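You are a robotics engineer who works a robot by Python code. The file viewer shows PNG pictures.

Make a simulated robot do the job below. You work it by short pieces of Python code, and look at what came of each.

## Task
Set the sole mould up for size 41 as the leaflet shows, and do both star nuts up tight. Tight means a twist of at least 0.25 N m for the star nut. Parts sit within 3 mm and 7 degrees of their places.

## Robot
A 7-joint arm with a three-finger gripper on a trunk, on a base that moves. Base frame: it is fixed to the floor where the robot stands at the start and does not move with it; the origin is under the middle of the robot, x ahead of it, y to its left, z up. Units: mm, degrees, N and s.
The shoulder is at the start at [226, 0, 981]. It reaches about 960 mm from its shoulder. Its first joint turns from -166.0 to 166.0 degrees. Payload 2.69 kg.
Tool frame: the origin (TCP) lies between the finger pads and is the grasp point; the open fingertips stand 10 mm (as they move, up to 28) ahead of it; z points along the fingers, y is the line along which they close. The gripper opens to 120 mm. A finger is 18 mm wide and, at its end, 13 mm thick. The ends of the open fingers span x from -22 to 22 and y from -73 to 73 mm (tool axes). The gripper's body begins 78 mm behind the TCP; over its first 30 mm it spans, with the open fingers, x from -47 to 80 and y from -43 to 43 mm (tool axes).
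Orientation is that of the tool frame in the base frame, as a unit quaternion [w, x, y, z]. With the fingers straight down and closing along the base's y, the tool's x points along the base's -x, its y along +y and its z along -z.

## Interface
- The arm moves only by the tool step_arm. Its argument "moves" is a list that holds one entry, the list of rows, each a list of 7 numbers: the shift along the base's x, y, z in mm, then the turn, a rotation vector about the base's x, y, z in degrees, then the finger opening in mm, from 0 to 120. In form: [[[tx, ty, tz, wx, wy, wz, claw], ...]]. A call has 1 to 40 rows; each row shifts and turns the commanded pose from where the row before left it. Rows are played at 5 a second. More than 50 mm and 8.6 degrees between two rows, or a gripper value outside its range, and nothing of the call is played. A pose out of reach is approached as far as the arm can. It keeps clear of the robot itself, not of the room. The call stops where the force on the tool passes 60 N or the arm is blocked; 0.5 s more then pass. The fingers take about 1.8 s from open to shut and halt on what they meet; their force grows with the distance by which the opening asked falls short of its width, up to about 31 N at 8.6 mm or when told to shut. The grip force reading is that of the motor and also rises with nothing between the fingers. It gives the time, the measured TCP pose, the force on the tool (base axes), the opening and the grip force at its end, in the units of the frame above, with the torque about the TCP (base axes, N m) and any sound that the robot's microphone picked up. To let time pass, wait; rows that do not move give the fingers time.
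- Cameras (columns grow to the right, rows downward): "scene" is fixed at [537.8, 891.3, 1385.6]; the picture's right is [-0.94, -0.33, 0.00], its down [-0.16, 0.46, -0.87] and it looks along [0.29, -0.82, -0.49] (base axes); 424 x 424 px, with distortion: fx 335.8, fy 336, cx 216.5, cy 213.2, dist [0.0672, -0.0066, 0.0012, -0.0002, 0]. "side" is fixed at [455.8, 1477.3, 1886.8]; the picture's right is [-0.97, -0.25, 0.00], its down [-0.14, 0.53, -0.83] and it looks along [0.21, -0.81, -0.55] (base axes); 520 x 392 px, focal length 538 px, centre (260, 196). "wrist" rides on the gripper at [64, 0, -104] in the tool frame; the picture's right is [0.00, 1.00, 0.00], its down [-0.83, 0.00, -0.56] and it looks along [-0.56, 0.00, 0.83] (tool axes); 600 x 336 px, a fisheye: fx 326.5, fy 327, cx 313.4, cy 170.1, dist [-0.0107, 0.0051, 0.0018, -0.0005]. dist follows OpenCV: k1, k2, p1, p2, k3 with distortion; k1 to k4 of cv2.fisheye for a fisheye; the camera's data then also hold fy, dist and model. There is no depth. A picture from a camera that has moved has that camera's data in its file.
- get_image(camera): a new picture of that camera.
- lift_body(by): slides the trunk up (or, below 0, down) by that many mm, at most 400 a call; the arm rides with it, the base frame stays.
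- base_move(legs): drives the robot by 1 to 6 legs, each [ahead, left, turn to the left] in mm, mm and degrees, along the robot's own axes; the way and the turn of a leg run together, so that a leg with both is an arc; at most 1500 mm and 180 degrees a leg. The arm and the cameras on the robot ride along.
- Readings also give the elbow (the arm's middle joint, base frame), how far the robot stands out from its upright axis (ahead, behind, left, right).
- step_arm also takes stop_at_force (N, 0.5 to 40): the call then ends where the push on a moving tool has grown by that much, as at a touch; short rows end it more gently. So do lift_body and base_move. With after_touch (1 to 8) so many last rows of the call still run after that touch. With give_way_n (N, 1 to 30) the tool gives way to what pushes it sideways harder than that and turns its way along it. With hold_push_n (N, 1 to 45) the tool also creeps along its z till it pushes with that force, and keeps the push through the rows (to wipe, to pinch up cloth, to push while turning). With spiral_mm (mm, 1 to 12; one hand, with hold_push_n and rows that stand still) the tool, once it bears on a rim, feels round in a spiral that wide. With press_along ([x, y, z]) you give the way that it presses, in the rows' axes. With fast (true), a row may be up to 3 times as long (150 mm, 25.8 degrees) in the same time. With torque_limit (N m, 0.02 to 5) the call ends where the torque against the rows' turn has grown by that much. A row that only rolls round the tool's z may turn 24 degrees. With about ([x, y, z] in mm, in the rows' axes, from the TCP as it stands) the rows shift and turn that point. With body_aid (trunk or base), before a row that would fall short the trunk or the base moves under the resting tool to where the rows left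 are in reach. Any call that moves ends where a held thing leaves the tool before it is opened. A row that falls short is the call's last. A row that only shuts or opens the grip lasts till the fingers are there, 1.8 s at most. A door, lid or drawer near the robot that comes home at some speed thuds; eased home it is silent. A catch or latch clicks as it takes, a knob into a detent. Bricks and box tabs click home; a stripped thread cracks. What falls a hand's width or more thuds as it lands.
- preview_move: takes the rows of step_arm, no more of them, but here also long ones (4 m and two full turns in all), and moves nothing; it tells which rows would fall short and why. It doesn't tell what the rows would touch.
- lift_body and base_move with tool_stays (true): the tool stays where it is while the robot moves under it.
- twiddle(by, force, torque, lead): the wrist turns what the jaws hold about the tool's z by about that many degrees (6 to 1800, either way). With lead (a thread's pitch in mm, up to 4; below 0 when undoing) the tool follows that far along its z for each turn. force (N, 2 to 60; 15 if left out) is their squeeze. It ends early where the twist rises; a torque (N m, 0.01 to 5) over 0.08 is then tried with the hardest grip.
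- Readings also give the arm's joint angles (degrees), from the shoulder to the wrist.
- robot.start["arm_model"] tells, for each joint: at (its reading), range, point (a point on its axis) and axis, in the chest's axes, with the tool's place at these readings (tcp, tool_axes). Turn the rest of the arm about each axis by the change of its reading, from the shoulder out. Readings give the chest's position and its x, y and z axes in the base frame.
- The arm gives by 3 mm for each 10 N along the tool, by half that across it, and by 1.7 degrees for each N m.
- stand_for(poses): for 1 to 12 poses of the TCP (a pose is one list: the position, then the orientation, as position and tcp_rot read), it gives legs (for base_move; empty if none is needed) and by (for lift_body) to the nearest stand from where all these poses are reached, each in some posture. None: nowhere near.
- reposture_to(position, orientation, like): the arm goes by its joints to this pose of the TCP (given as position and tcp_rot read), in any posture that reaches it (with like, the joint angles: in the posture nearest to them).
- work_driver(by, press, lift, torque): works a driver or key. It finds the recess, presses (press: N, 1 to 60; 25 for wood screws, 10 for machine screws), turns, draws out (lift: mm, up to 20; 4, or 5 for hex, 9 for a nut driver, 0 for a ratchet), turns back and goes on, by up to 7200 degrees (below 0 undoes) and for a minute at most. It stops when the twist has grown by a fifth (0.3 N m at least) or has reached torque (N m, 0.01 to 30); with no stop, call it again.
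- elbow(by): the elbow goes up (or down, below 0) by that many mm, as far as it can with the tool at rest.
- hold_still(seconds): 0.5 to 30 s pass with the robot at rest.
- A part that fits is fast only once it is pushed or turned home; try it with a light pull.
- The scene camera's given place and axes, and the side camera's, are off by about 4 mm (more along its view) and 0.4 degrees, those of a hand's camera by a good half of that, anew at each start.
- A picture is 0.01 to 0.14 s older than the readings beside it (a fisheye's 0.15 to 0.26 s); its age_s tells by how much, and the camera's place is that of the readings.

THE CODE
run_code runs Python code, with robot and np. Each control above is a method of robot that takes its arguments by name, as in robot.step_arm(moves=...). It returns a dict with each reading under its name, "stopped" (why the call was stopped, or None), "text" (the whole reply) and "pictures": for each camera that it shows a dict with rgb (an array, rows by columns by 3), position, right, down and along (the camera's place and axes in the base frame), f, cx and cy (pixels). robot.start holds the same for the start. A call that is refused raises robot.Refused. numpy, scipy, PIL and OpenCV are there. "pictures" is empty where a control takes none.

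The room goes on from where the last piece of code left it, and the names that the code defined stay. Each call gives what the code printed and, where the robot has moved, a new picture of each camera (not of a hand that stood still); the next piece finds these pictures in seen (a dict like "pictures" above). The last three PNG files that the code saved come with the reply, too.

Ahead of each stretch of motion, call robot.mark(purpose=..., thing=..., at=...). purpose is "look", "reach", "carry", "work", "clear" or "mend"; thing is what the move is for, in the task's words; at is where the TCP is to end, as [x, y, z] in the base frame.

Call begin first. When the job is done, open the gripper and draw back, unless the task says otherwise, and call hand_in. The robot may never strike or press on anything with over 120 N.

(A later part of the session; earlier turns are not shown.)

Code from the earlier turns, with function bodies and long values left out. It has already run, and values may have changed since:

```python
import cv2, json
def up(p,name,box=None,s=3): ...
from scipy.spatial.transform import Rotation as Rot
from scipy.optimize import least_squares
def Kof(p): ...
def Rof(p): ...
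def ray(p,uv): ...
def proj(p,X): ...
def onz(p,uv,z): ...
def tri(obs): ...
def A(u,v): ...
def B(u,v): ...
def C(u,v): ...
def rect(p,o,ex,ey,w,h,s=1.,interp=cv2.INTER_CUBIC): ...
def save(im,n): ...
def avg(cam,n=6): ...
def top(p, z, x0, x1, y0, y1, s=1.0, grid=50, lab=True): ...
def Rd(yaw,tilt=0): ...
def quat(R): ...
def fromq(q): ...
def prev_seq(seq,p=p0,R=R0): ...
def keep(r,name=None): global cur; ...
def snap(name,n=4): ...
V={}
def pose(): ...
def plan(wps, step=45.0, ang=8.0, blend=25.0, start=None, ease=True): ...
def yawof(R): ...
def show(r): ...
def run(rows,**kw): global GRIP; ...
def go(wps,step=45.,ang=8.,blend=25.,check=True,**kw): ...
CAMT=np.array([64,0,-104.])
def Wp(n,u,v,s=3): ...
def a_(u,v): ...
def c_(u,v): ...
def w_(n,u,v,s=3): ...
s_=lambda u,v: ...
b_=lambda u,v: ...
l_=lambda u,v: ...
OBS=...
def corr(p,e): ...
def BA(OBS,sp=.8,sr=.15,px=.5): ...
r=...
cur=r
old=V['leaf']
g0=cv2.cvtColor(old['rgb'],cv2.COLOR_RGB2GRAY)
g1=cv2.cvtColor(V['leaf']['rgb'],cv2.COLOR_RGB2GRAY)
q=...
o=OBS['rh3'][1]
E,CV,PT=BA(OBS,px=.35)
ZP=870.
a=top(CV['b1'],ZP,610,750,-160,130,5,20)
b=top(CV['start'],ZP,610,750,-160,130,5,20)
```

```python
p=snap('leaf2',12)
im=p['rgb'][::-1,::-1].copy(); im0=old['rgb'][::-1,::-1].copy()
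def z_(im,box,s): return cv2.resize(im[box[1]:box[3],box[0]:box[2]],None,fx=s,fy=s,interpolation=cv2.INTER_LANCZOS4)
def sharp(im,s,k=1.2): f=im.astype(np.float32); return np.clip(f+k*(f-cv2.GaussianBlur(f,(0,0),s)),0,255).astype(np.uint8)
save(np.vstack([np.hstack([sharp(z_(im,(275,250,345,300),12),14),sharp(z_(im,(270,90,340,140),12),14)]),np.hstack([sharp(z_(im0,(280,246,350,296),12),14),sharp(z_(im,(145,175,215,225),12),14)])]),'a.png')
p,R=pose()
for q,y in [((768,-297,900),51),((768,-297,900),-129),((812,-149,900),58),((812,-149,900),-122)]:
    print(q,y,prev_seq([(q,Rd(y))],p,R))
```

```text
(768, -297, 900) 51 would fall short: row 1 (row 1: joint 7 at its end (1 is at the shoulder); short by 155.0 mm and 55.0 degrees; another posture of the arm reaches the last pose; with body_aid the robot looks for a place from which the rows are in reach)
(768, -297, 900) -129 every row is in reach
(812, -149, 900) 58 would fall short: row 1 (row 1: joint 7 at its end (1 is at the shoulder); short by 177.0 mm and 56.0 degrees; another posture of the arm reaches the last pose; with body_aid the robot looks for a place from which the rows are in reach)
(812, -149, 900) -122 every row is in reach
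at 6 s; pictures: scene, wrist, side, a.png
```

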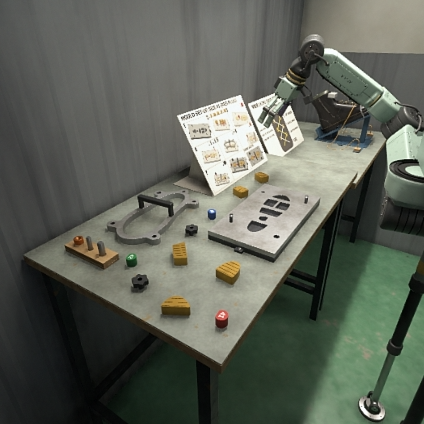

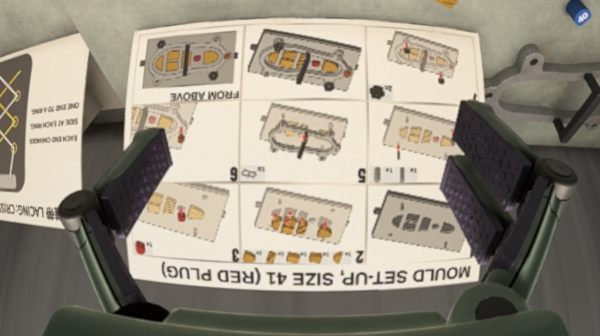

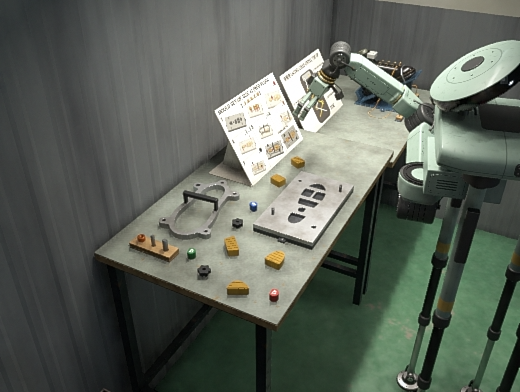

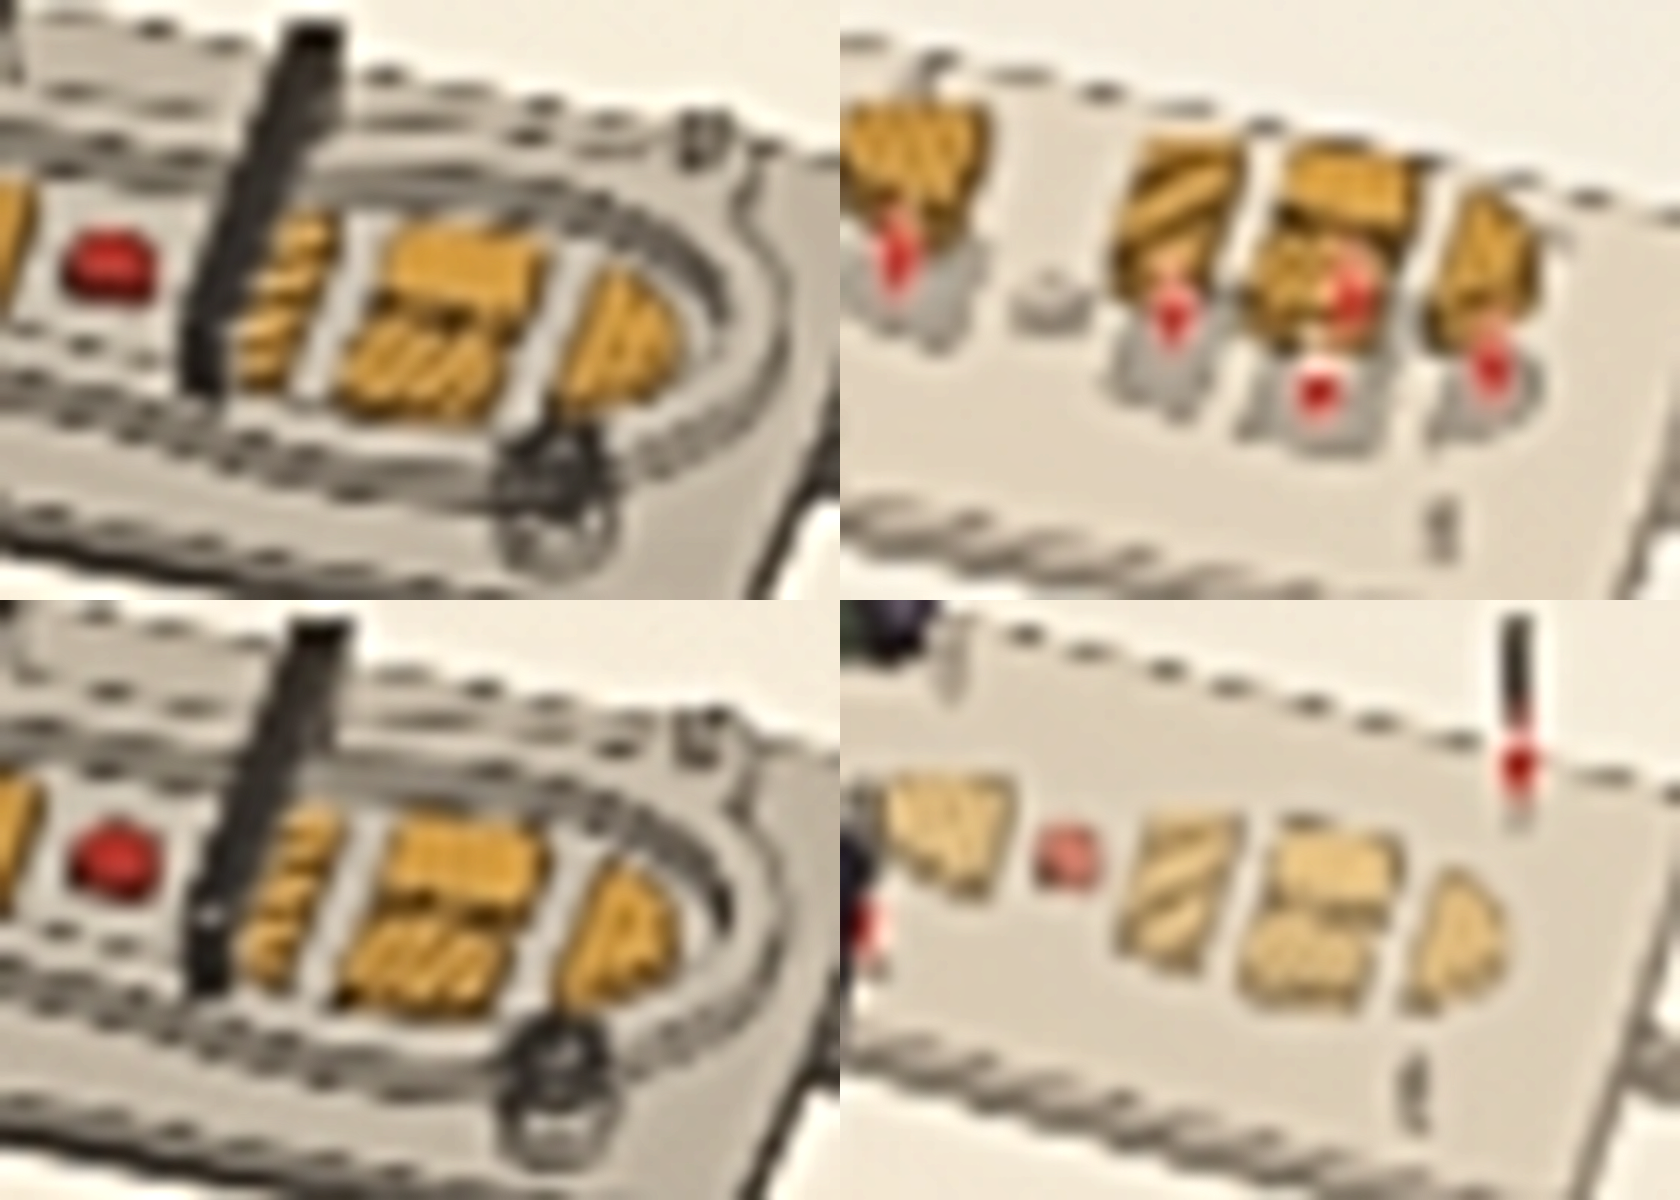

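```python
OFFS=[[64.11,-.1,-104.07],[62.03,-.88,-102.96],[62.78,.71,-105.57]]
RCT=np.array([[0.0048,-0.8317,-0.5552],[1.0,0.0035,0.0034],[-0.0008,-0.5552,0.8317]]); u,s,vt=np.linalg.svd(RCT); RCT=u@vt
def look(name,n=4,wait=.5):
    r=keep(robot.hold_still(seconds=wait)); p=snap(name,n); p['gap']=r['finger_gap']
    p['R']=Rot.from_matrix(Rof(p)@RCT.T)
    o=p['R'].inv().apply(p['position']-p['tcp'])
    if np.abs(o-OFFS[-1]).max()>.3: OFFS.append(o)
    p['tcp']=p['position']-p['R'].apply(np.mean(OFFS,0))
    print(name,'tcp',p['tcp'],'read',r['position'],'yaw %.2f'%yawof(p['R']),'lean',np.degrees(p['R'].apply([0,0,1])[:2]),'off',np.mean(OFFS,0),'F',r.get('mean force'),'M',r['wrist_torque'],'gap',r['finger_gap'])
    return p
def pose():
    w=robot.get_image(camera='wrist')['pictures']['wrist']; R=Rot.from_matrix(Rof(w)@RCT.T)
    return w['position']-R.apply(np.mean(OFFS,0)),R
robot.mark(purpose='look',thing='leaflet and small tread inserts',at=[785,-285,918])
r=go([((785,-285,918),Rd(-20),120)])
if r: p=look('l3'); up(p['rgb'][::-1,::-1].copy(),'a.png')
```

```text
t 7.6 pos [783.5, -284.9, 918.3] yaw -20.04 lean [-0.19  0.27] F [1.1, -0.3, -0.1] M [0.01, 0.0, 0.0] gap 120.1 0.0 | q [79.7, 102.4, -78.6, 79.5, -79.3, 103.4, -157.5] | stop: None
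   >> joints allow a turn about the tool's z of: [200.0, -10.0]
l3 tcp [ 783.78 -285.1   918.  ] read [783.6, -284.9, 918.8] yaw -20.02 lean [0.08 0.11] off [  62.89   -0.13 -103.93] F [0.34, 0.03, -0.04] M [-0.02, -0.02, 0.05] gap 120.1
at 8 s; pictures: scene, wrist, side, a.png
```

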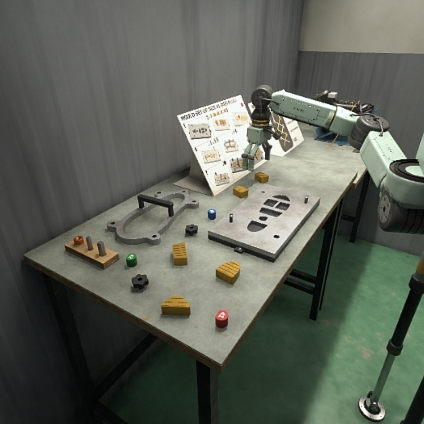

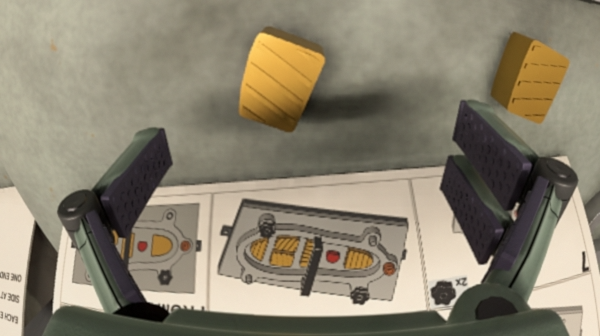

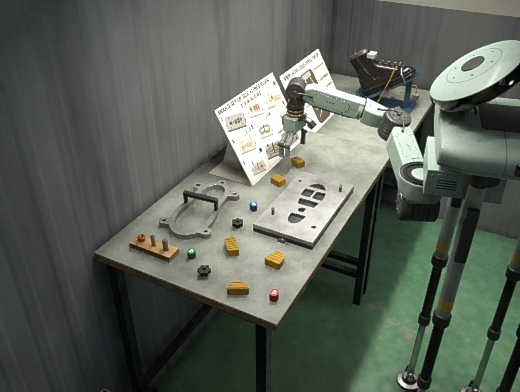

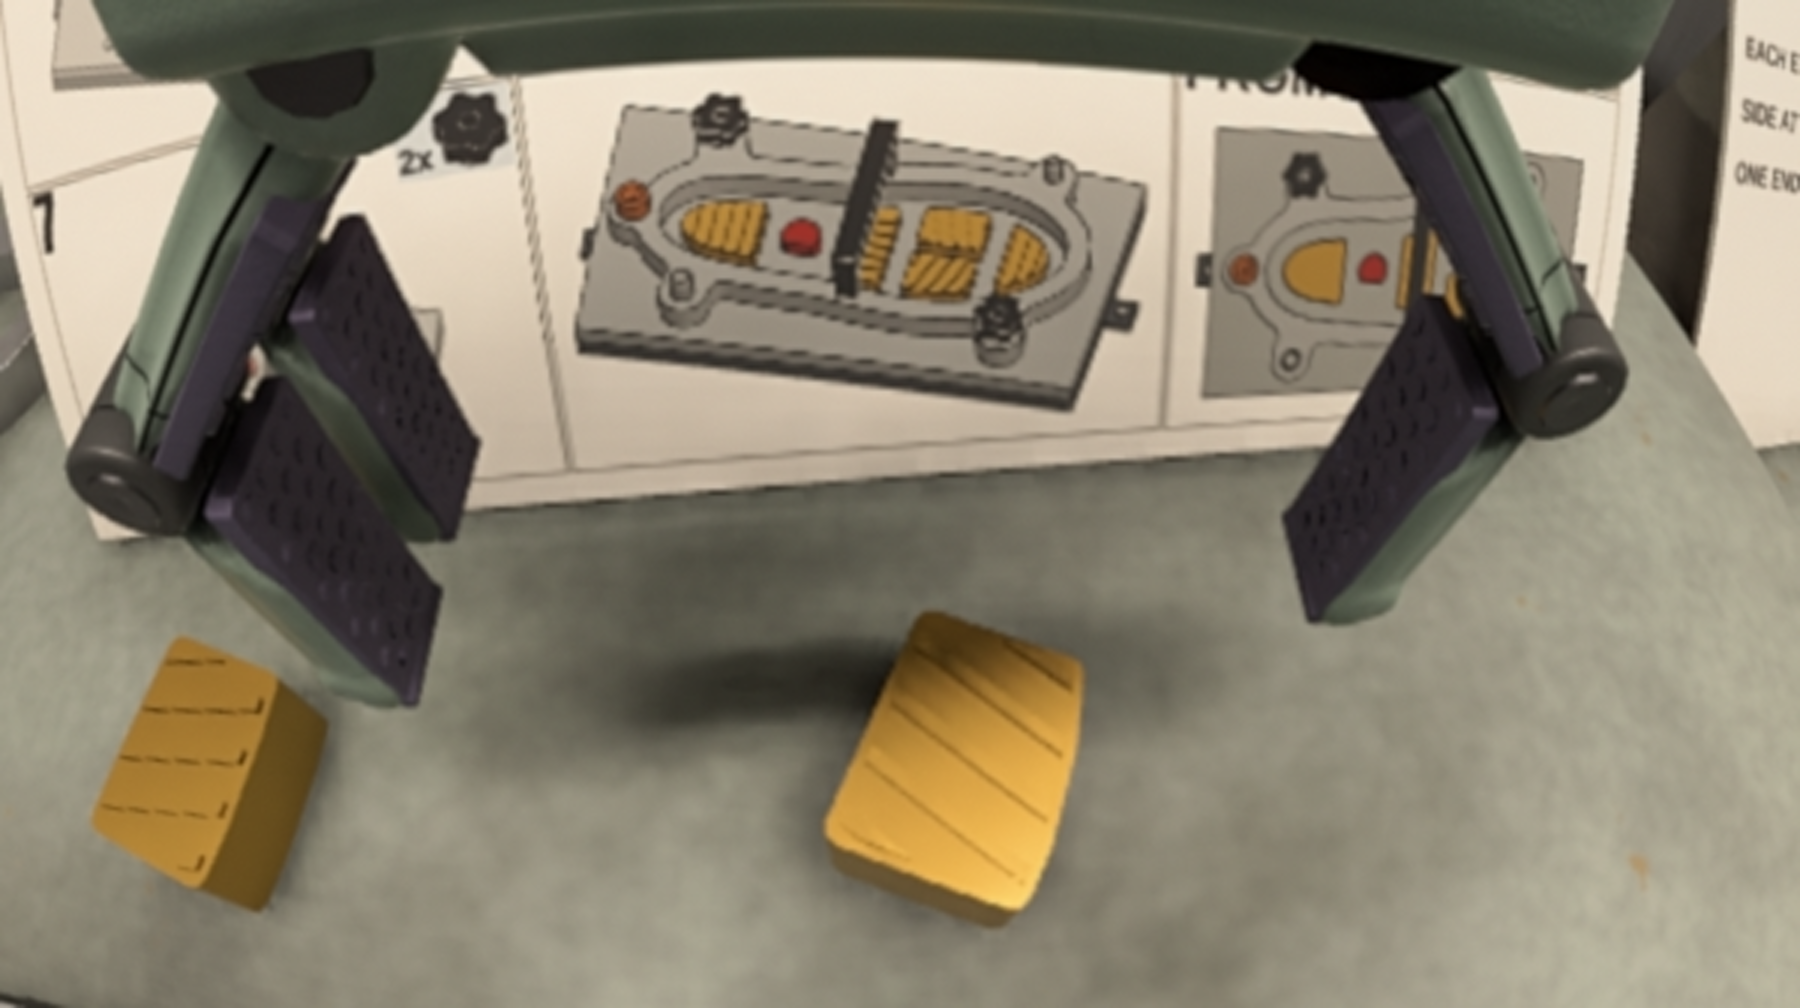

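```python
from scipy.ndimage import map_coordinates, gaussian_filter1d, gaussian_filter
def gray(p): return np.asarray(p['rgb'],float).mean(2)
def yellow(p): f=np.asarray(p['rgb'],float); return 255*(f[...,0]-f[...,2])/(f[...,0]+f[...,2]+20)
def rmb(p): f=np.asarray(p['rgb'],float); return f[...,0]-f[...,2]
def resample(c,ds=1.):
    c=np.vstack([c,c[:1]]); s=np.r_[0,np.cumsum(np.linalg.norm(np.diff(c,axis=0),axis=1))]; t=np.linspace(0,s[-1],int(s[-1]/ds),endpoint=False)
    c=np.c_[np.interp(t,s,c[:,0]),np.interp(t,s,c[:,1])]
    if np.sum(c[:,0]*np.roll(c[:,1],-1)-c[:,1]*np.roll(c[:,0],-1))<0: c=c[::-1]
    return c
def normals(c):
    t=np.roll(c,-1,0)-np.roll(c,1,0); t=gaussian_filter1d(t,1,axis=0,mode='wrap'); t/=np.linalg.norm(t,axis=1,keepdims=True); return np.c_[t[:,1],-t[:,0]]
def edges(p,img,X,N,rng=3.,pol=1,ds=.1):
    t=np.arange(-rng,rng+1e-6,ds); Q=X[:,None,:]+t[None,:,None]*N[:,None,:]; uv=proj(p,Q.reshape(-1,3))
    v=map_coordinates(img,[uv[:,1],uv[:,0]],order=3,mode='nearest').reshape(len(X),-1)
    g=gaussian_filter1d(v,2,axis=1,order=1)/ds; g=np.abs(g) if pol==0 else g*pol
    k=g[:,3:-3].argmax(1)+3; ok=(k>3)&(k<len(t)-4)
    H,W=img.shape; uv=uv.reshape(len(X),-1,2); ok&=(uv.min(1)>1).all(1)&(uv[...,0].max(1)<W-2)&(uv[...,1].max(1)<H-2)
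    return t[k],g[np.arange(len(X)),k]*ok
def z3(c,z): return np.c_[c,np.full(len(c),z)]
def rot2(a): a=np.radians(a); return np.array([[np.cos(a),-np.sin(a)],[np.sin(a),np.cos(a)]])
def cen(c):
    m=cv2.moments(np.float32(c)); return np.array([m['m10'],m['m01']])/m['m00']
def contours(p,img,z,x0,x1,y0,y1,thr,s=4,amin=60):
    q=dict(p);q['rgb']=img.astype(np.float32); im=top(q,z,x0,x1,y0,y1,s,0)
    cs,_=cv2.findContours((im>thr).astype(np.uint8),cv2.RETR_EXTERNAL,cv2.CHAIN_APPROX_NONE)
    return [resample(gaussian_filter1d(np.c_[x1-c[:,0,1]/s,y1-c[:,0,0]/s],2,axis=0,mode='wrap')) for c in cs if cv2.contourArea(c)>amin*s*s]
cs=contours(CV['b1'],-gray(CV['b1']),ZP,622,740,-155,120,-185)
POCK={}
for n,c0 in dict(heel=(699,84),plug=(689,32),mid=(678,-11),F=(688,-72),N=(647,-62),toe=(661,-120)).items():
    c=min(cs,key=lambda c:np.linalg.norm(cen(c)-c0))
    N=normals(c); ds=[];ws=[]
    for v in ['b1','start']:
        d,w=edges(CV[v],gray(CV[v]),z3(c,ZP),z3(N,0),2.); w=(w>10)*1.
        if v=='start' and n=='toe': w*=c[:,0]<668
        ds.append(d);ws.append(w+1e-6)
    d=np.average(ds,0,ws); POCK[n]=resample(gaussian_filter1d(c+N*d[:,None],1.3,axis=0,mode='wrap')); print(n,cen(POCK[n]),len(c),d.mean())
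def fit2(p,img,c,z,init=(0,0,0,0),pol=1,rngs=(4,2,1.5),sel=None,minw=8,fixoff=False,about=None):
    # c: outline; params dx,dy,dtheta(about centroid),offset
    c0=cen(c) if about is None else np.array(about); N0=normals(c); x=np.array(init,float)
    for rng in rngs:
        R=rot2(x[2]); N=N0@R.T; rel=(c-c0)@R.T+N*x[3]; X=rel+c0+x[:2]
        d,w=edges(p,img,z3(X,z),z3(N,0),rng,pol); m=w>minw
        if sel is not None: m&=sel(X,N)
        J=np.c_[N,np.radians(rel[:,0]*N[:,1]-rel[:,1]*N[:,0]),np.ones(len(c))*(0 if fixoff else 1)][m]
        s=least_squares(lambda u:np.r_[J@u-d[m],1e-3*u],np.zeros(4),loss='soft_l1',f_scale=.15); x+=s.x
    R=rot2(x[2]); X=(c-c0)@R.T+N0@R.T*x[3]+c0+x[:2]
    return x,X,np.median(np.abs(s.fun)),np.sqrt(np.mean(s.fun**2)),m.sum()
def topdraw(p,z,c,half=40,s=10,curves=()):
    x1,y1=round(c[0])+half,round(c[1])+half; im=top(p,z,x1-2*half,x1,y1-2*half,y1,s,10)
    for k,X in enumerate(curves):
        if X.shape[1]==3: X=onz(p,proj(p,X),z)
        for q in X: cv2.circle(im,(int(round((y1-q[1])*s)),int(round((x1-q[0])*s))),1,[(255,0,0),(0,0,255),(0,255,0)][k%3],-1)
    return im
p=corr(V['l3'],E); ims=[]
def side_sel(p): return lambda X,N:((X-p['position'][:2])*N).sum(1)>0
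cs=contours(p,yellow(p),864.5,700,870,-350,-100,70)
for c in cs: print(cen(c))
ims=[topdraw(p,864.5,(812,-149)),topdraw(p,864.5,(768,-297))]
save(np.hstack(ims),'a.png')
```

```text
heel [699.96  83.04] 184 -0.3165760869565202
plug [689.89  32.26] 84 -0.19761904761904608
mid [677.67 -11.49] 195 -0.13025641025640858
F [688.76 -72.73] 160 -0.24187499999999842
N [647.08 -61.9 ] 159 -0.21823899371069028
toe [ 659.92 -120.31] 158 -0.29968354620252635
[ 767.82 -297.54]
[ 807.92 -156.97]
at 8 s; pictures: a.png
```

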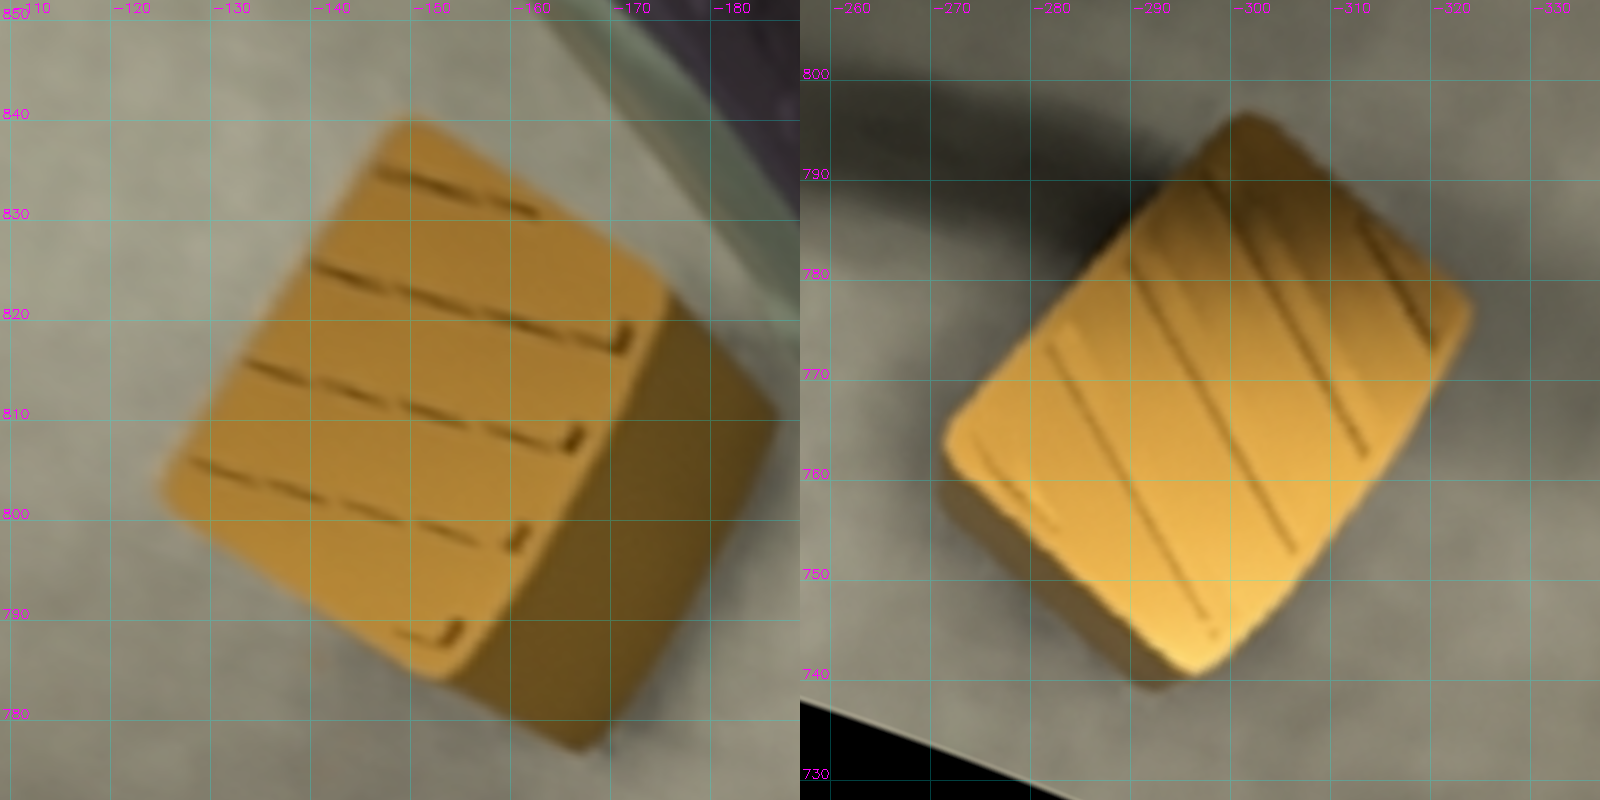

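```python
INS={}; ims=[]
for n,c0,th in [('F',(812,-150),-110),('N',(768,-297),64)]:
    c=POCK[n]; x,X,md,rms,m=fit2(p,rmb(p),c,864.5,list(np.array(c0)-cen(c))+[th,-.5],pol=-1); print(n,x,cen(X),md,rms,m); INS[n]=(cen(X),x[2]); ims.append(topdraw(p,864.5,c0,curves=[X]))
save(np.hstack(ims),'a.png')
# direction of the straight pocket sides
def sidedir(c,ang,tol=8):
    N=normals(c); a=np.degrees(np.arctan2(N[:,1],N[:,0])); m=np.abs((a-ang+180)%360-180)<tol; Q=c[m]; u,s,vt=np.linalg.svd(Q-Q.mean(0)); n=vt[1]*np.sign(vt[1]@N[m].mean(0))
    return round(np.degrees(np.arctan2(n[1],n[0])),2),Q.mean(0),round((Q.mean(0)-cen(c))@n,2),m.sum()
for n,a in [('F',77),('F',-103),('F',167),('N',77),('N',-103),('N',-13),('mid',77),('mid',-103),('toe',77),('heel',-103),('plug',167)]: print(n,sidedir(POCK[n],a))
d=PT['pl1']-PT['pl3']; print(np.degrees(np.arctan2(d[1],d[0])),np.linalg.norm(d)); d=PT['pl2']-PT['pl1']; print(np.degrees(np.arctan2(d[1],d[0])),np.linalg.norm(d))
def toolcam(p,E):
    q=dict(p); q['position']=np.mean(OFFS,0); q['right'],q['down'],q['along']=RCT.T; return corr(q,E)
q=toolcam(V['l3'],E)
def sideview(q,y,s=8):
    im=rect(q,[-40,y,-50],[1,0,0],[0,0,1],80,90,s).copy()
    for k in range(0,90,10):
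        cv2.line(im,(k*s,0),(k*s,90*s),(0,160,160),1);cv2.line(im,(0,k*s),(80*s,k*s),(0,160,160),1)
        cv2.putText(im,str(k-40),(k*s+2,12),0,.45,(255,255,0),1);cv2.putText(im,str(k-50),(2,k*s-2),0,.45,(255,255,0),1)
    return im
q['rgb']=(255*(q['rgb']/255.)**.6).astype(np.uint8)
save(np.hstack([sideview(q,-60),sideview(q,60)]),'b.png')
```

```text
F [ 123.29  -78.41 -109.7    -0.19] [ 812.04 -151.15] 0.09930603320144694 0.19127011711666148 157
N [ 121.62 -236.57   61.21   -0.18] [ 768.7  -298.47] 0.10533245816639478 0.21238668445550016 156
F (np.float64(75.94), array([692.76, -49.03]), np.float64(23.97), np.int64(25))
F (np.float64(-103.25), array([683.66, -95.59]), np.float64(23.42), np.int64(27))
F (np.float64(166.88), array([671.43, -68.79]), np.float64(17.77), np.int64(40))
N (np.float64(75.69), array([651.43, -38.98]), np.float64(23.28), np.int64(26))
N (np.float64(-103.33), array([642.5 , -85.67]), np.float64(24.19), np.int64(23))
N (np.float64(-13.61), array([664.21, -66.86]), np.float64(17.82), np.int64(37))
mid (np.float64(76.72), array([680.96,   6.15]), np.float64(17.93), np.int64(50))
mid (np.float64(-103.45), array([674.94, -28.09]), np.float64(16.78), np.int64(59))
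toe (np.float64(76.71), array([ 662.06, -107.09]), np.float64(13.35), np.int64(51))
heel (np.float64(-103.33), array([693.87,  59.7 ]), np.float64(24.12), np.int64(41))
plug (np.float64(165.73), array([679.42,  35.03]), np.float64(10.83), np.int64(15))
76.57879655209712 368.78847929628165
-13.309829469806983 202.88515896682262
at 8 s; pictures: a.png, b.png
```

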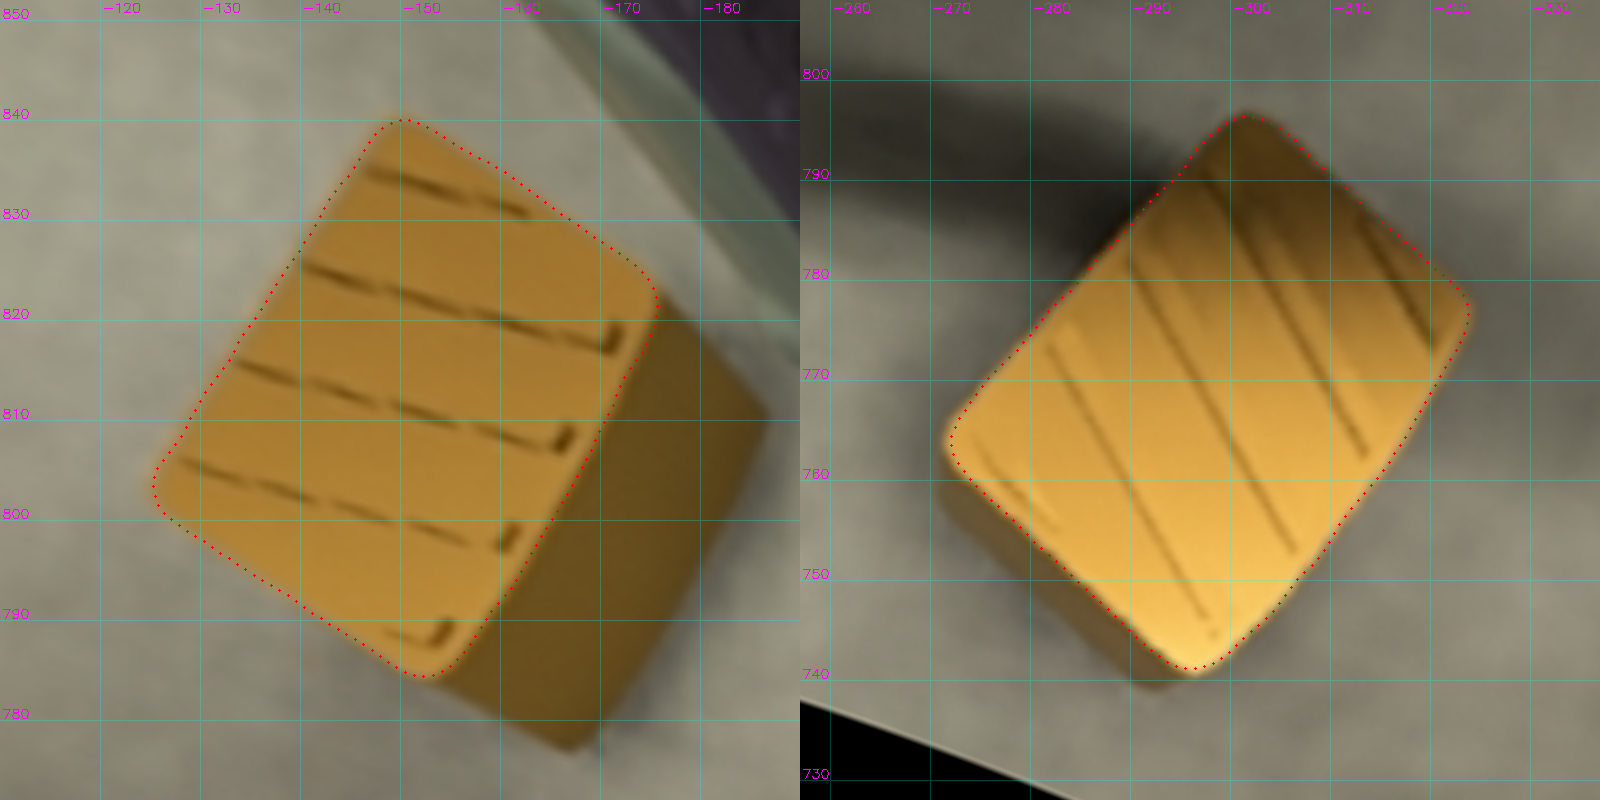

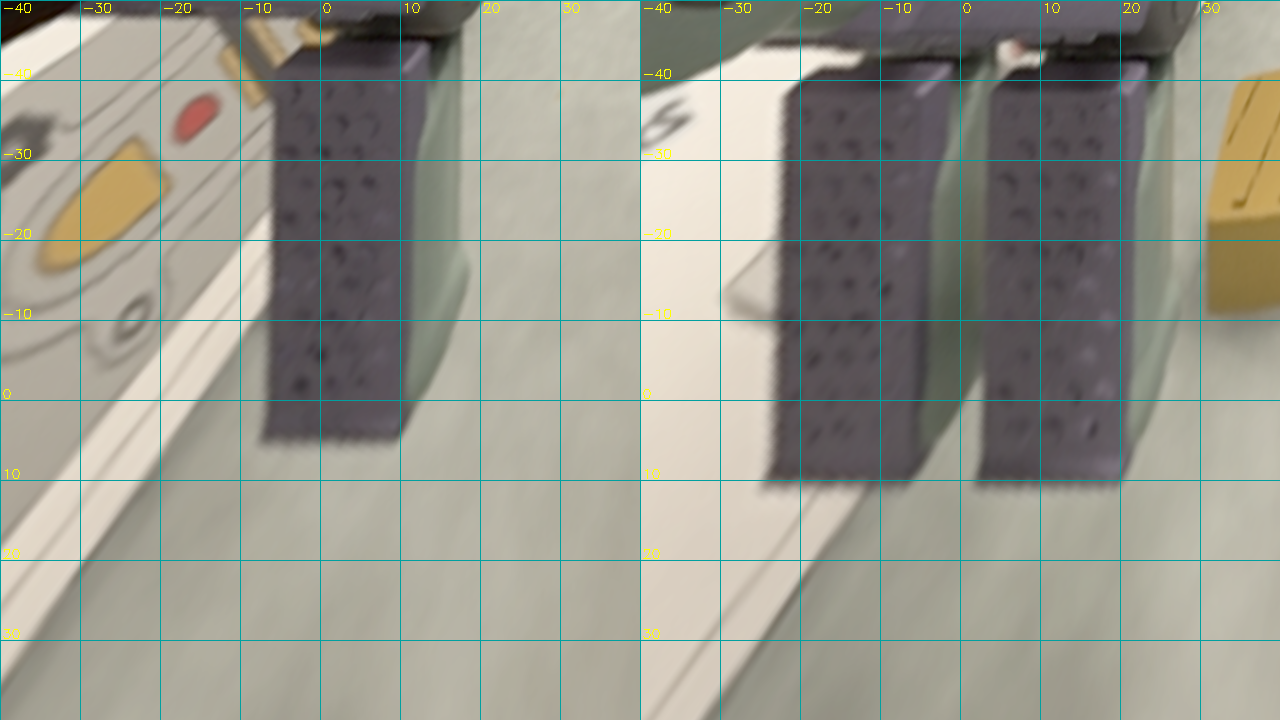

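```python
YP=-13.35
robot.mark(purpose='reach',thing='small tread insert for the far pocket',at=[812,-151,876])
r=go([((812,-151,908),Rd(YP+INS['F'][1]),62)])
if r: p=look('hF'); up(p,'a.png')
```

```text
t 11.3 pos [812.1, -149.9, 907.6] yaw -122.93 lean [-0.05 -0.16] F [0.5, 0.8, -0.4] M [0.01, 0.02, 0.03] gap 62.5 0.1 | q [73.9, 109.6, -84.7, 92.5, -70.3, 94.1, -36.7] | stop: None
   >> joints allow a turn about the tool's z of: [80.0, -140.0]
hF tcp [ 812.05 -149.03  907.58] read [812.1, -150.0, 907.6] yaw -122.74 lean [ 0.08 -0.06] off [  63.09   -0.28 -103.93] F [0.11, 0.26, -0.29] M [0.0, 0.0, 0.01] gap 62.5
at 12 s; pictures: scene, wrist, side, a.png
```

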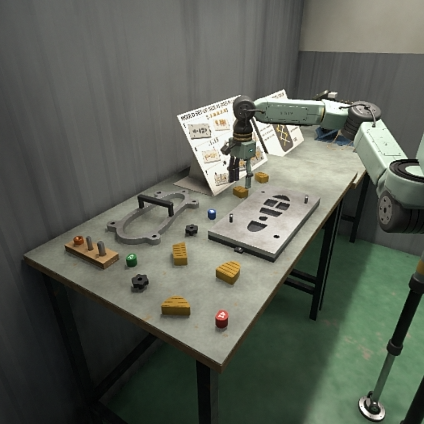

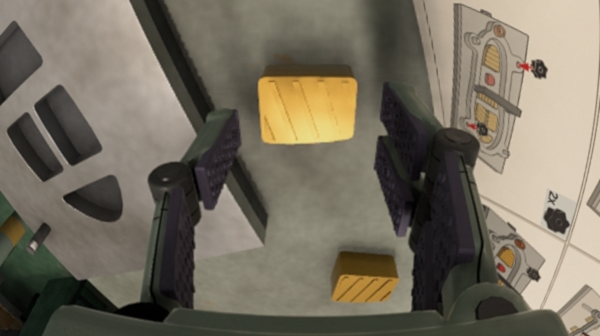

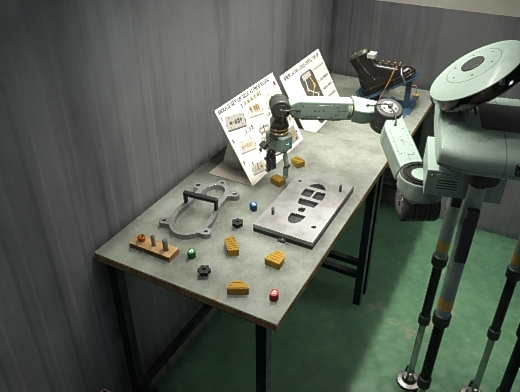

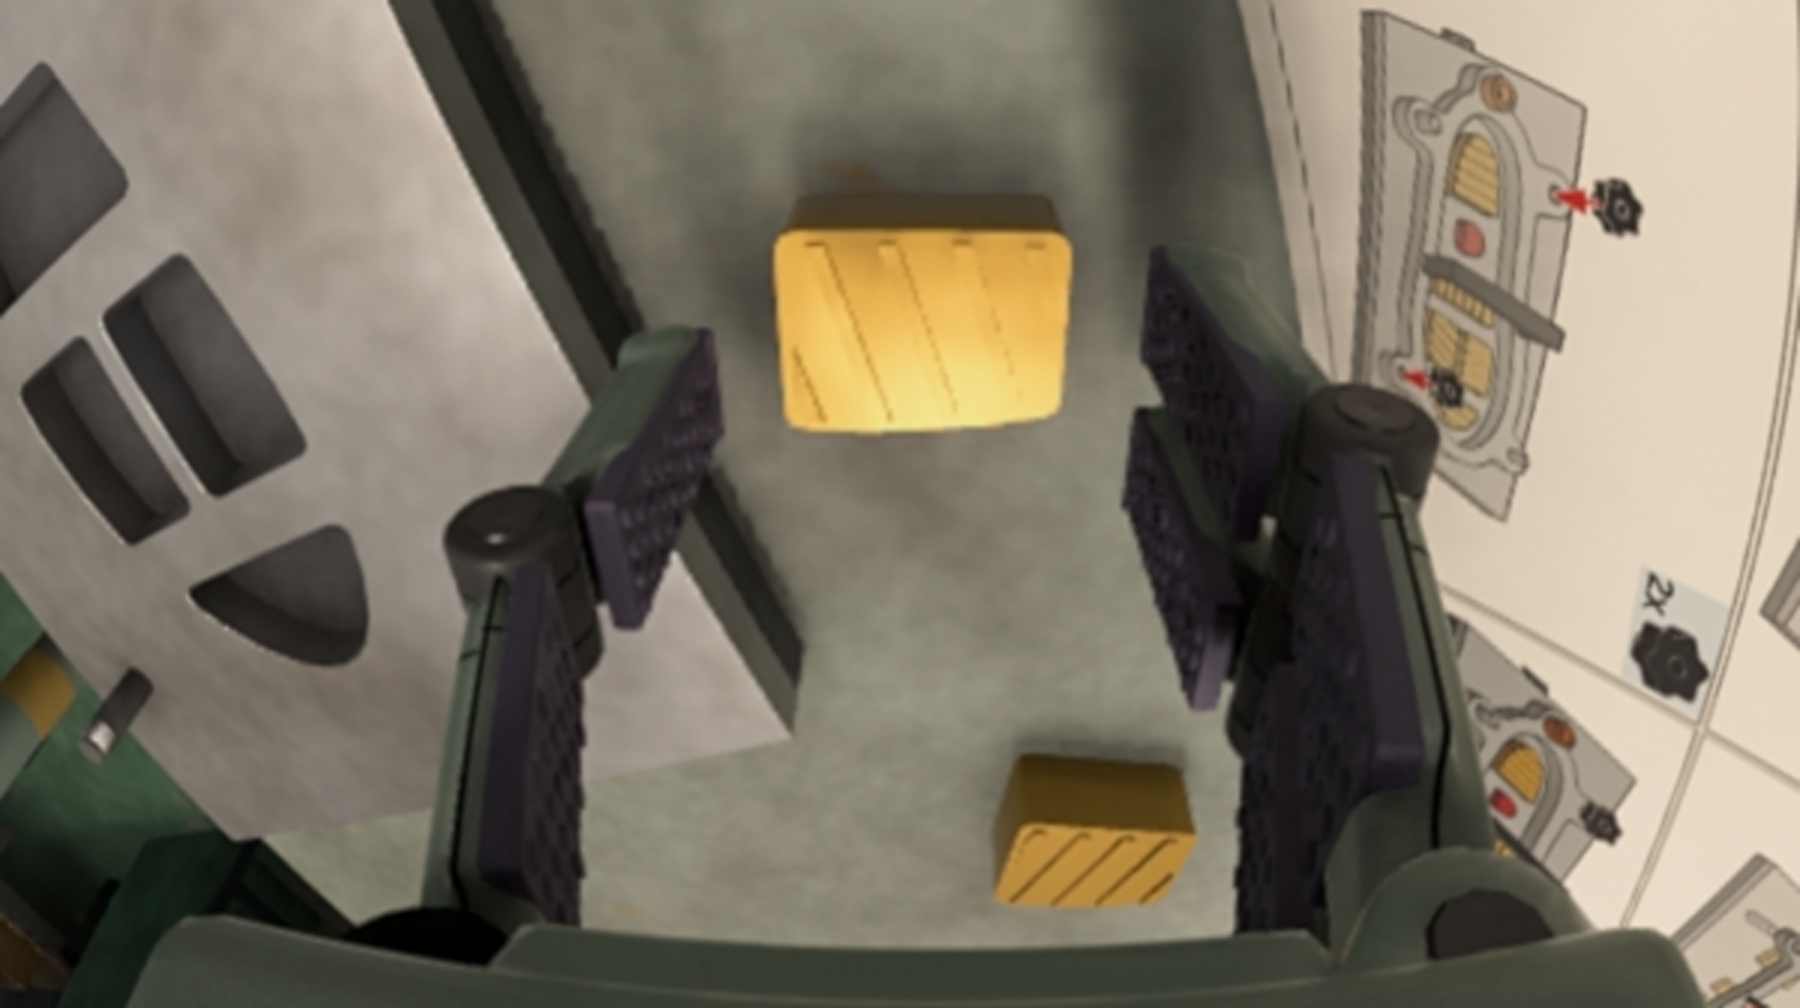

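```python
def addobs(name,g,v,uv):
    OBS.setdefault(name,(g,[])); o=OBS[name][1]; o[:]=[k for k in o if k[0]!=v]; o.append((v,np.array(uv)))
def cam(v): return CV[v] if v in CV else corr(V[v],E)
def obs_pock(v,names,rngs=(4,2,1.5)):
    p=cam(v)
    for n in names:
        x,X,md,rms,m=fit2(p,gray(p),POCK[n],ZP,rngs=rngs); print(v,n,x,round(md,2),round(rms,2),m); addobs('P'+n,'P',v,proj(p,list(cen(X))+[ZP])[0])
ZI=864.5
def obs_ins(v,names):
    p=cam(v)
    for n in names:
        c=POCK[n]; x,X,md,rms,m=fit2(p,rmb(p),c,ZI,list(INS[n][0]-cen(c))+[INS[n][1],-.3],pol=-1,minw=5); print(v,n,cen(X),x[2:],round(md,2),round(rms,2),m); addobs('I'+n,'Y',v,proj(p,list(cen(X))+[ZI])[0])
obs_pock('start',['heel','plug','mid','F','N']);obs_pock('b1',list(POCK));obs_pock('hF',['F','N','toe'])
obs_ins('l3','FN');obs_ins('hF','FN');obs_ins('b1','FN');obs_ins('start','F')
addobs('pl3','P',*w_('hF',233,840)); addobs('leafBL','L',*w_('l3',1799-100,1007-538))
E,CV,PT=BA(OBS,sp=.6,px=.3)
for n in ['IF','IN','PF','PN','Ptoe','Pheel']: print(n,PT[n])
q=toolcam(V['hF'],E); print(q['position']); q['rgb']=(255*(q['rgb']/255.)**.6).astype(np.uint8)
save(np.hstack([sideview(q,-31.25),sideview(q,31.25)]),'b.png')
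```

```text
start heel [-0.11 -0.03  0.13 -0.03] 0.1 0.31 180
start plug [-0.13 -0.02 -0.2   0.11] 0.1 0.2 82
start mid [-0.13 -0.05  0.05  0.06] 0.1 0.17 191
start F [-0.14 -0.07 -0.02  0.01] 0.1 0.22 157
start N [-0.15 -0.03 -0.05 -0.02] 0.1 0.2 156
b1 heel [ 0.1   0.06 -0.1   0.07] 0.1 0.22 180
b1 plug [ 0.12  0.05 -0.26  0.05] 0.1 0.14 82
b1 mid [ 0.12  0.06 -0.02 -0.01] 0.1 0.18 191
b1 F [0.15 0.11 0.01 0.06] 0.11 0.19 157
b1 N [0.17 0.05 0.   0.09] 0.1 0.18 156
b1 toe [ 0.2   0.1  -0.09 -0.04] 0.1 0.14 154
hF F [-1.27  1.92 -0.    0.2 ] 0.1 0.22 157
hF N [-1.18  1.74  0.02  0.02] 0.2 0.27 156
hF toe [-0.95  1.85  0.12  0.11] 0.1 0.19 154
l3 F [ 812.05 -151.15] [-109.7    -0.18] 0.1 0.19 157
l3 N [ 768.7  -298.47] [61.2  -0.18] 0.1 0.21 156
hF F [ 809.29 -148.12] [-109.63    0.12] 0.1 0.19 157
hF N [ 766.13 -296.14] [61.73  0.09] 0.19 0.32 156
b1 F [ 811.13 -150.18] [-110.09   -0.11] 0.2 0.3 157
b1 N [ 767.7  -297.11] [60.82 -0.06] 0.4 0.5 144
start F [ 811.04 -150.82] [-109.94   -0.26] 0.21 0.37 157
cost 58.40938462086113 155 E [ 1.5  -0.4  -1.74 -0.2   0.28  0.04] [0.62 1.11 1.4  0.11 0.1  0.1 ]
b1 [ 0.1  -0.25 -0.76 -0.01 -0.04 -0.  ]
hF [0.15 0.   0.05 0.09 0.01 0.04]
l3 [-0.12 -0.35 -0.27 -0.    0.05  0.01]
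leaf [-0.2  -0.14  0.31 -0.04  0.15 -0.08]
scene [ 1.24  2.94 -4.26 -0.63  0.14  0.3 ]
side [ 1.03  4.64  6.1  -0.03 -0.02 -0.02]
start [ 0.16  0.85  0.47 -0.11 -0.07  0.04]
{'G': np.float64(858.6), 'I': np.float64(894.7), 'L': np.float64(844.1), 'N': np.float64(860.3), 'P': np.float64(869.0), 'S': np.float64(892.1), 'T': np.float64(839.8), 'U': np.float64(864.4), 'Y': np.float64(864.1)} [1.91 1.92 1.91 1.97 1.78 1.96 1.9  1.83 1.85]
IF [ 811.51 -148.59  864.14]
IN [ 768.46 -296.41  864.05]
PF [688.93 -71.27 869.04]
PN [647.17 -60.58 869.  ]
Ptoe [ 660.35 -119.11  868.99]
Pheel [699.86  84.88 869.04]
[  64.4     1.22 -105.15]
at 12 s; pictures: b.png
```

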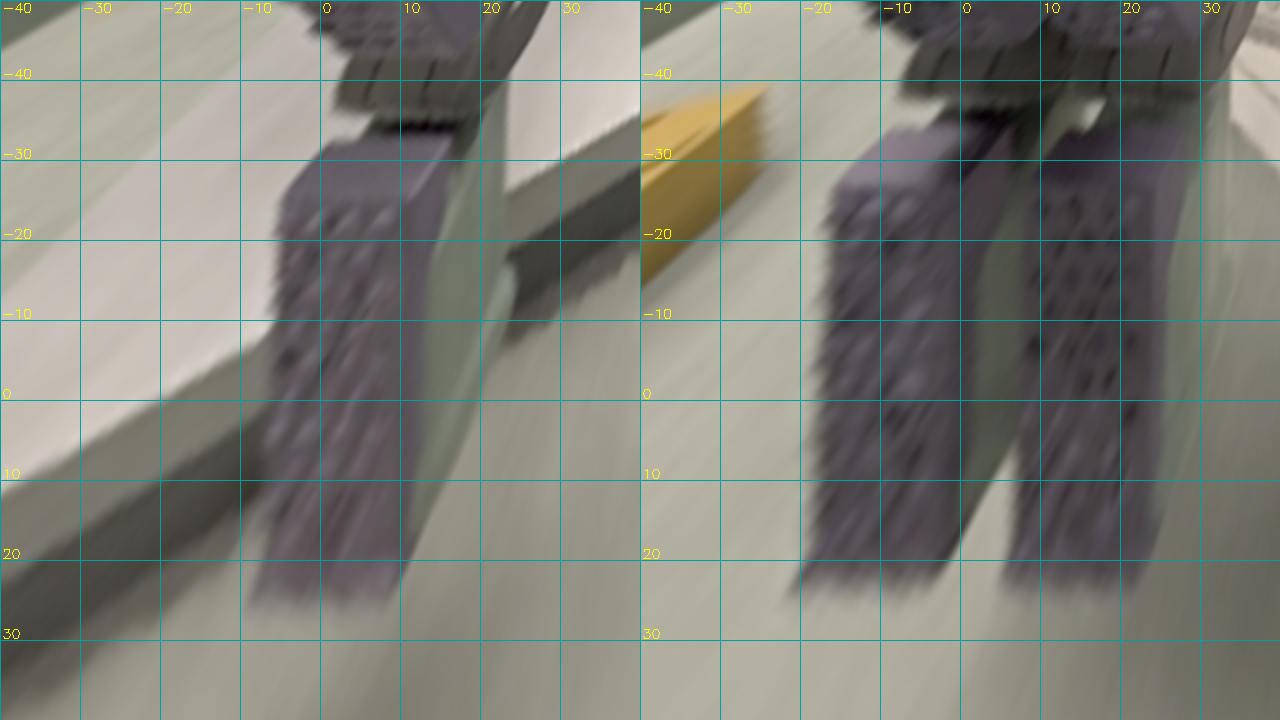

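```python
def rebase():
    global ZP
    ns=[n for n in POCK if 'P'+n in PT]; a=np.array([cen(POCK[n]) for n in ns]); b=np.array([PT['P'+n][:2] for n in ns])
    for n,u,v in zip(ns,a,b): POCK[n]=POCK[n]+v-u
    ZP=np.mean([PT['P'+n][2] for n in ns]); print('ZP',ZP,(b-a).mean(0))
rebase(); ZI=864.1
for n in 'FN': INS[n]=(PT['I'+n][:2],INS[n][1])
p=dict(cam('hF')); p['rgb']=np.clip(p['rgb']*1.8,0,255).astype(np.uint8)
cv=[np.vstack([z3(POCK[n],ZP-d) for n in ['F','N','toe']]) for d in (10,12,14)]
a=topdraw(p,ZP,(668,-90),55,8,cv)
c=POCK['N']; X=(c-cen(c))@rot2(61.3).T+INS['N'][0]
b=topdraw(cam('hF'),ZI,INS['N'][0],55,8,[z3(X,ZI-24)])
save(np.hstack([a,b]),'a.png')
```

```text
ZP 869.0254989893615 [0.1  1.51]
at 12 s; pictures: a.png
```

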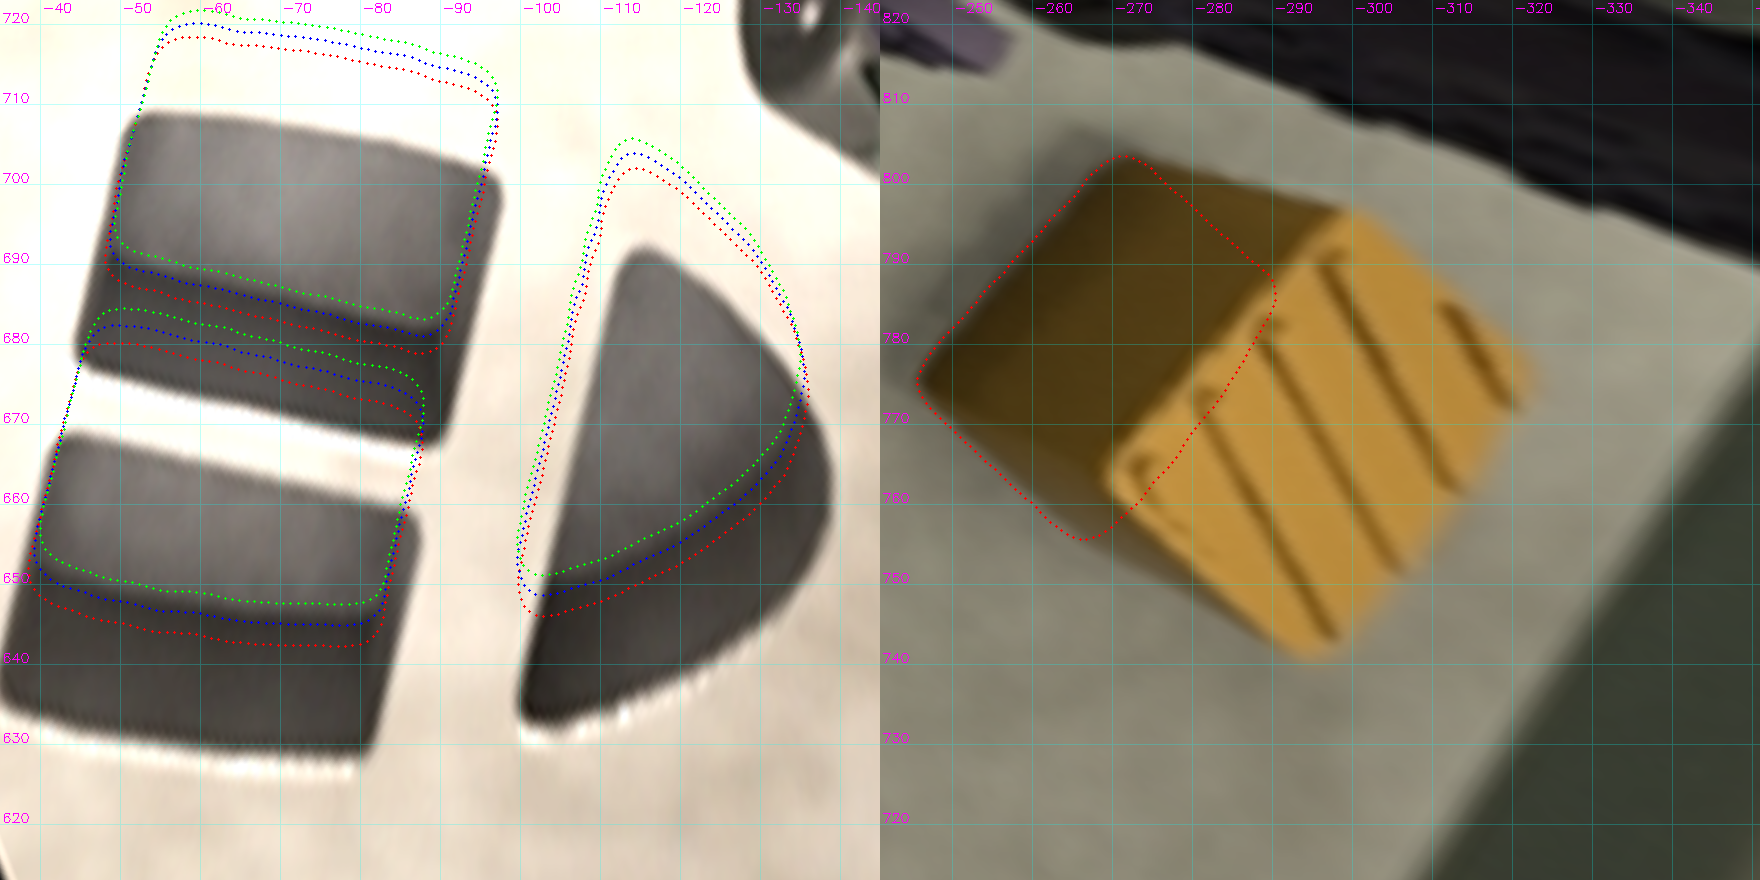

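```python
def still(g,n=1): return [[0.,0.,0.,0.,0.,0.,float(g)] for i in range(n)]
rows=plan([((811.7,-148.8,882.0),Rd(YP-109.65),56)],step=15)+still(36)
r=run(rows); p=look('gF'); up(p,'a.png')
```

```text
t 13.3 pos [813.5, -148.7, 881.3] yaw -123.28 lean [ 0.05 -0.1 ] F [0.4, 0.2, -0.4] M [0.03, 0.0, 0.0] gap 46.6 28.7 | q [74.0, 107.8, -86.6, 94.1, -72.1, 92.0, -35.5] | stop: None
   >> joints allow a turn about the tool's z of: [100.0, -140.0]
gF tcp [ 813.13 -148.63  879.85] read [813.5, -148.7, 881.3] yaw -123.27 lean [ 0.03 -0.01] off [  63.06   -0.34 -103.64] F [0.09, -0.05, 0.18] M [-0.02, -0.02, 0.02] gap 46.6
at 14 s; pictures: scene, wrist, side, a.png
```

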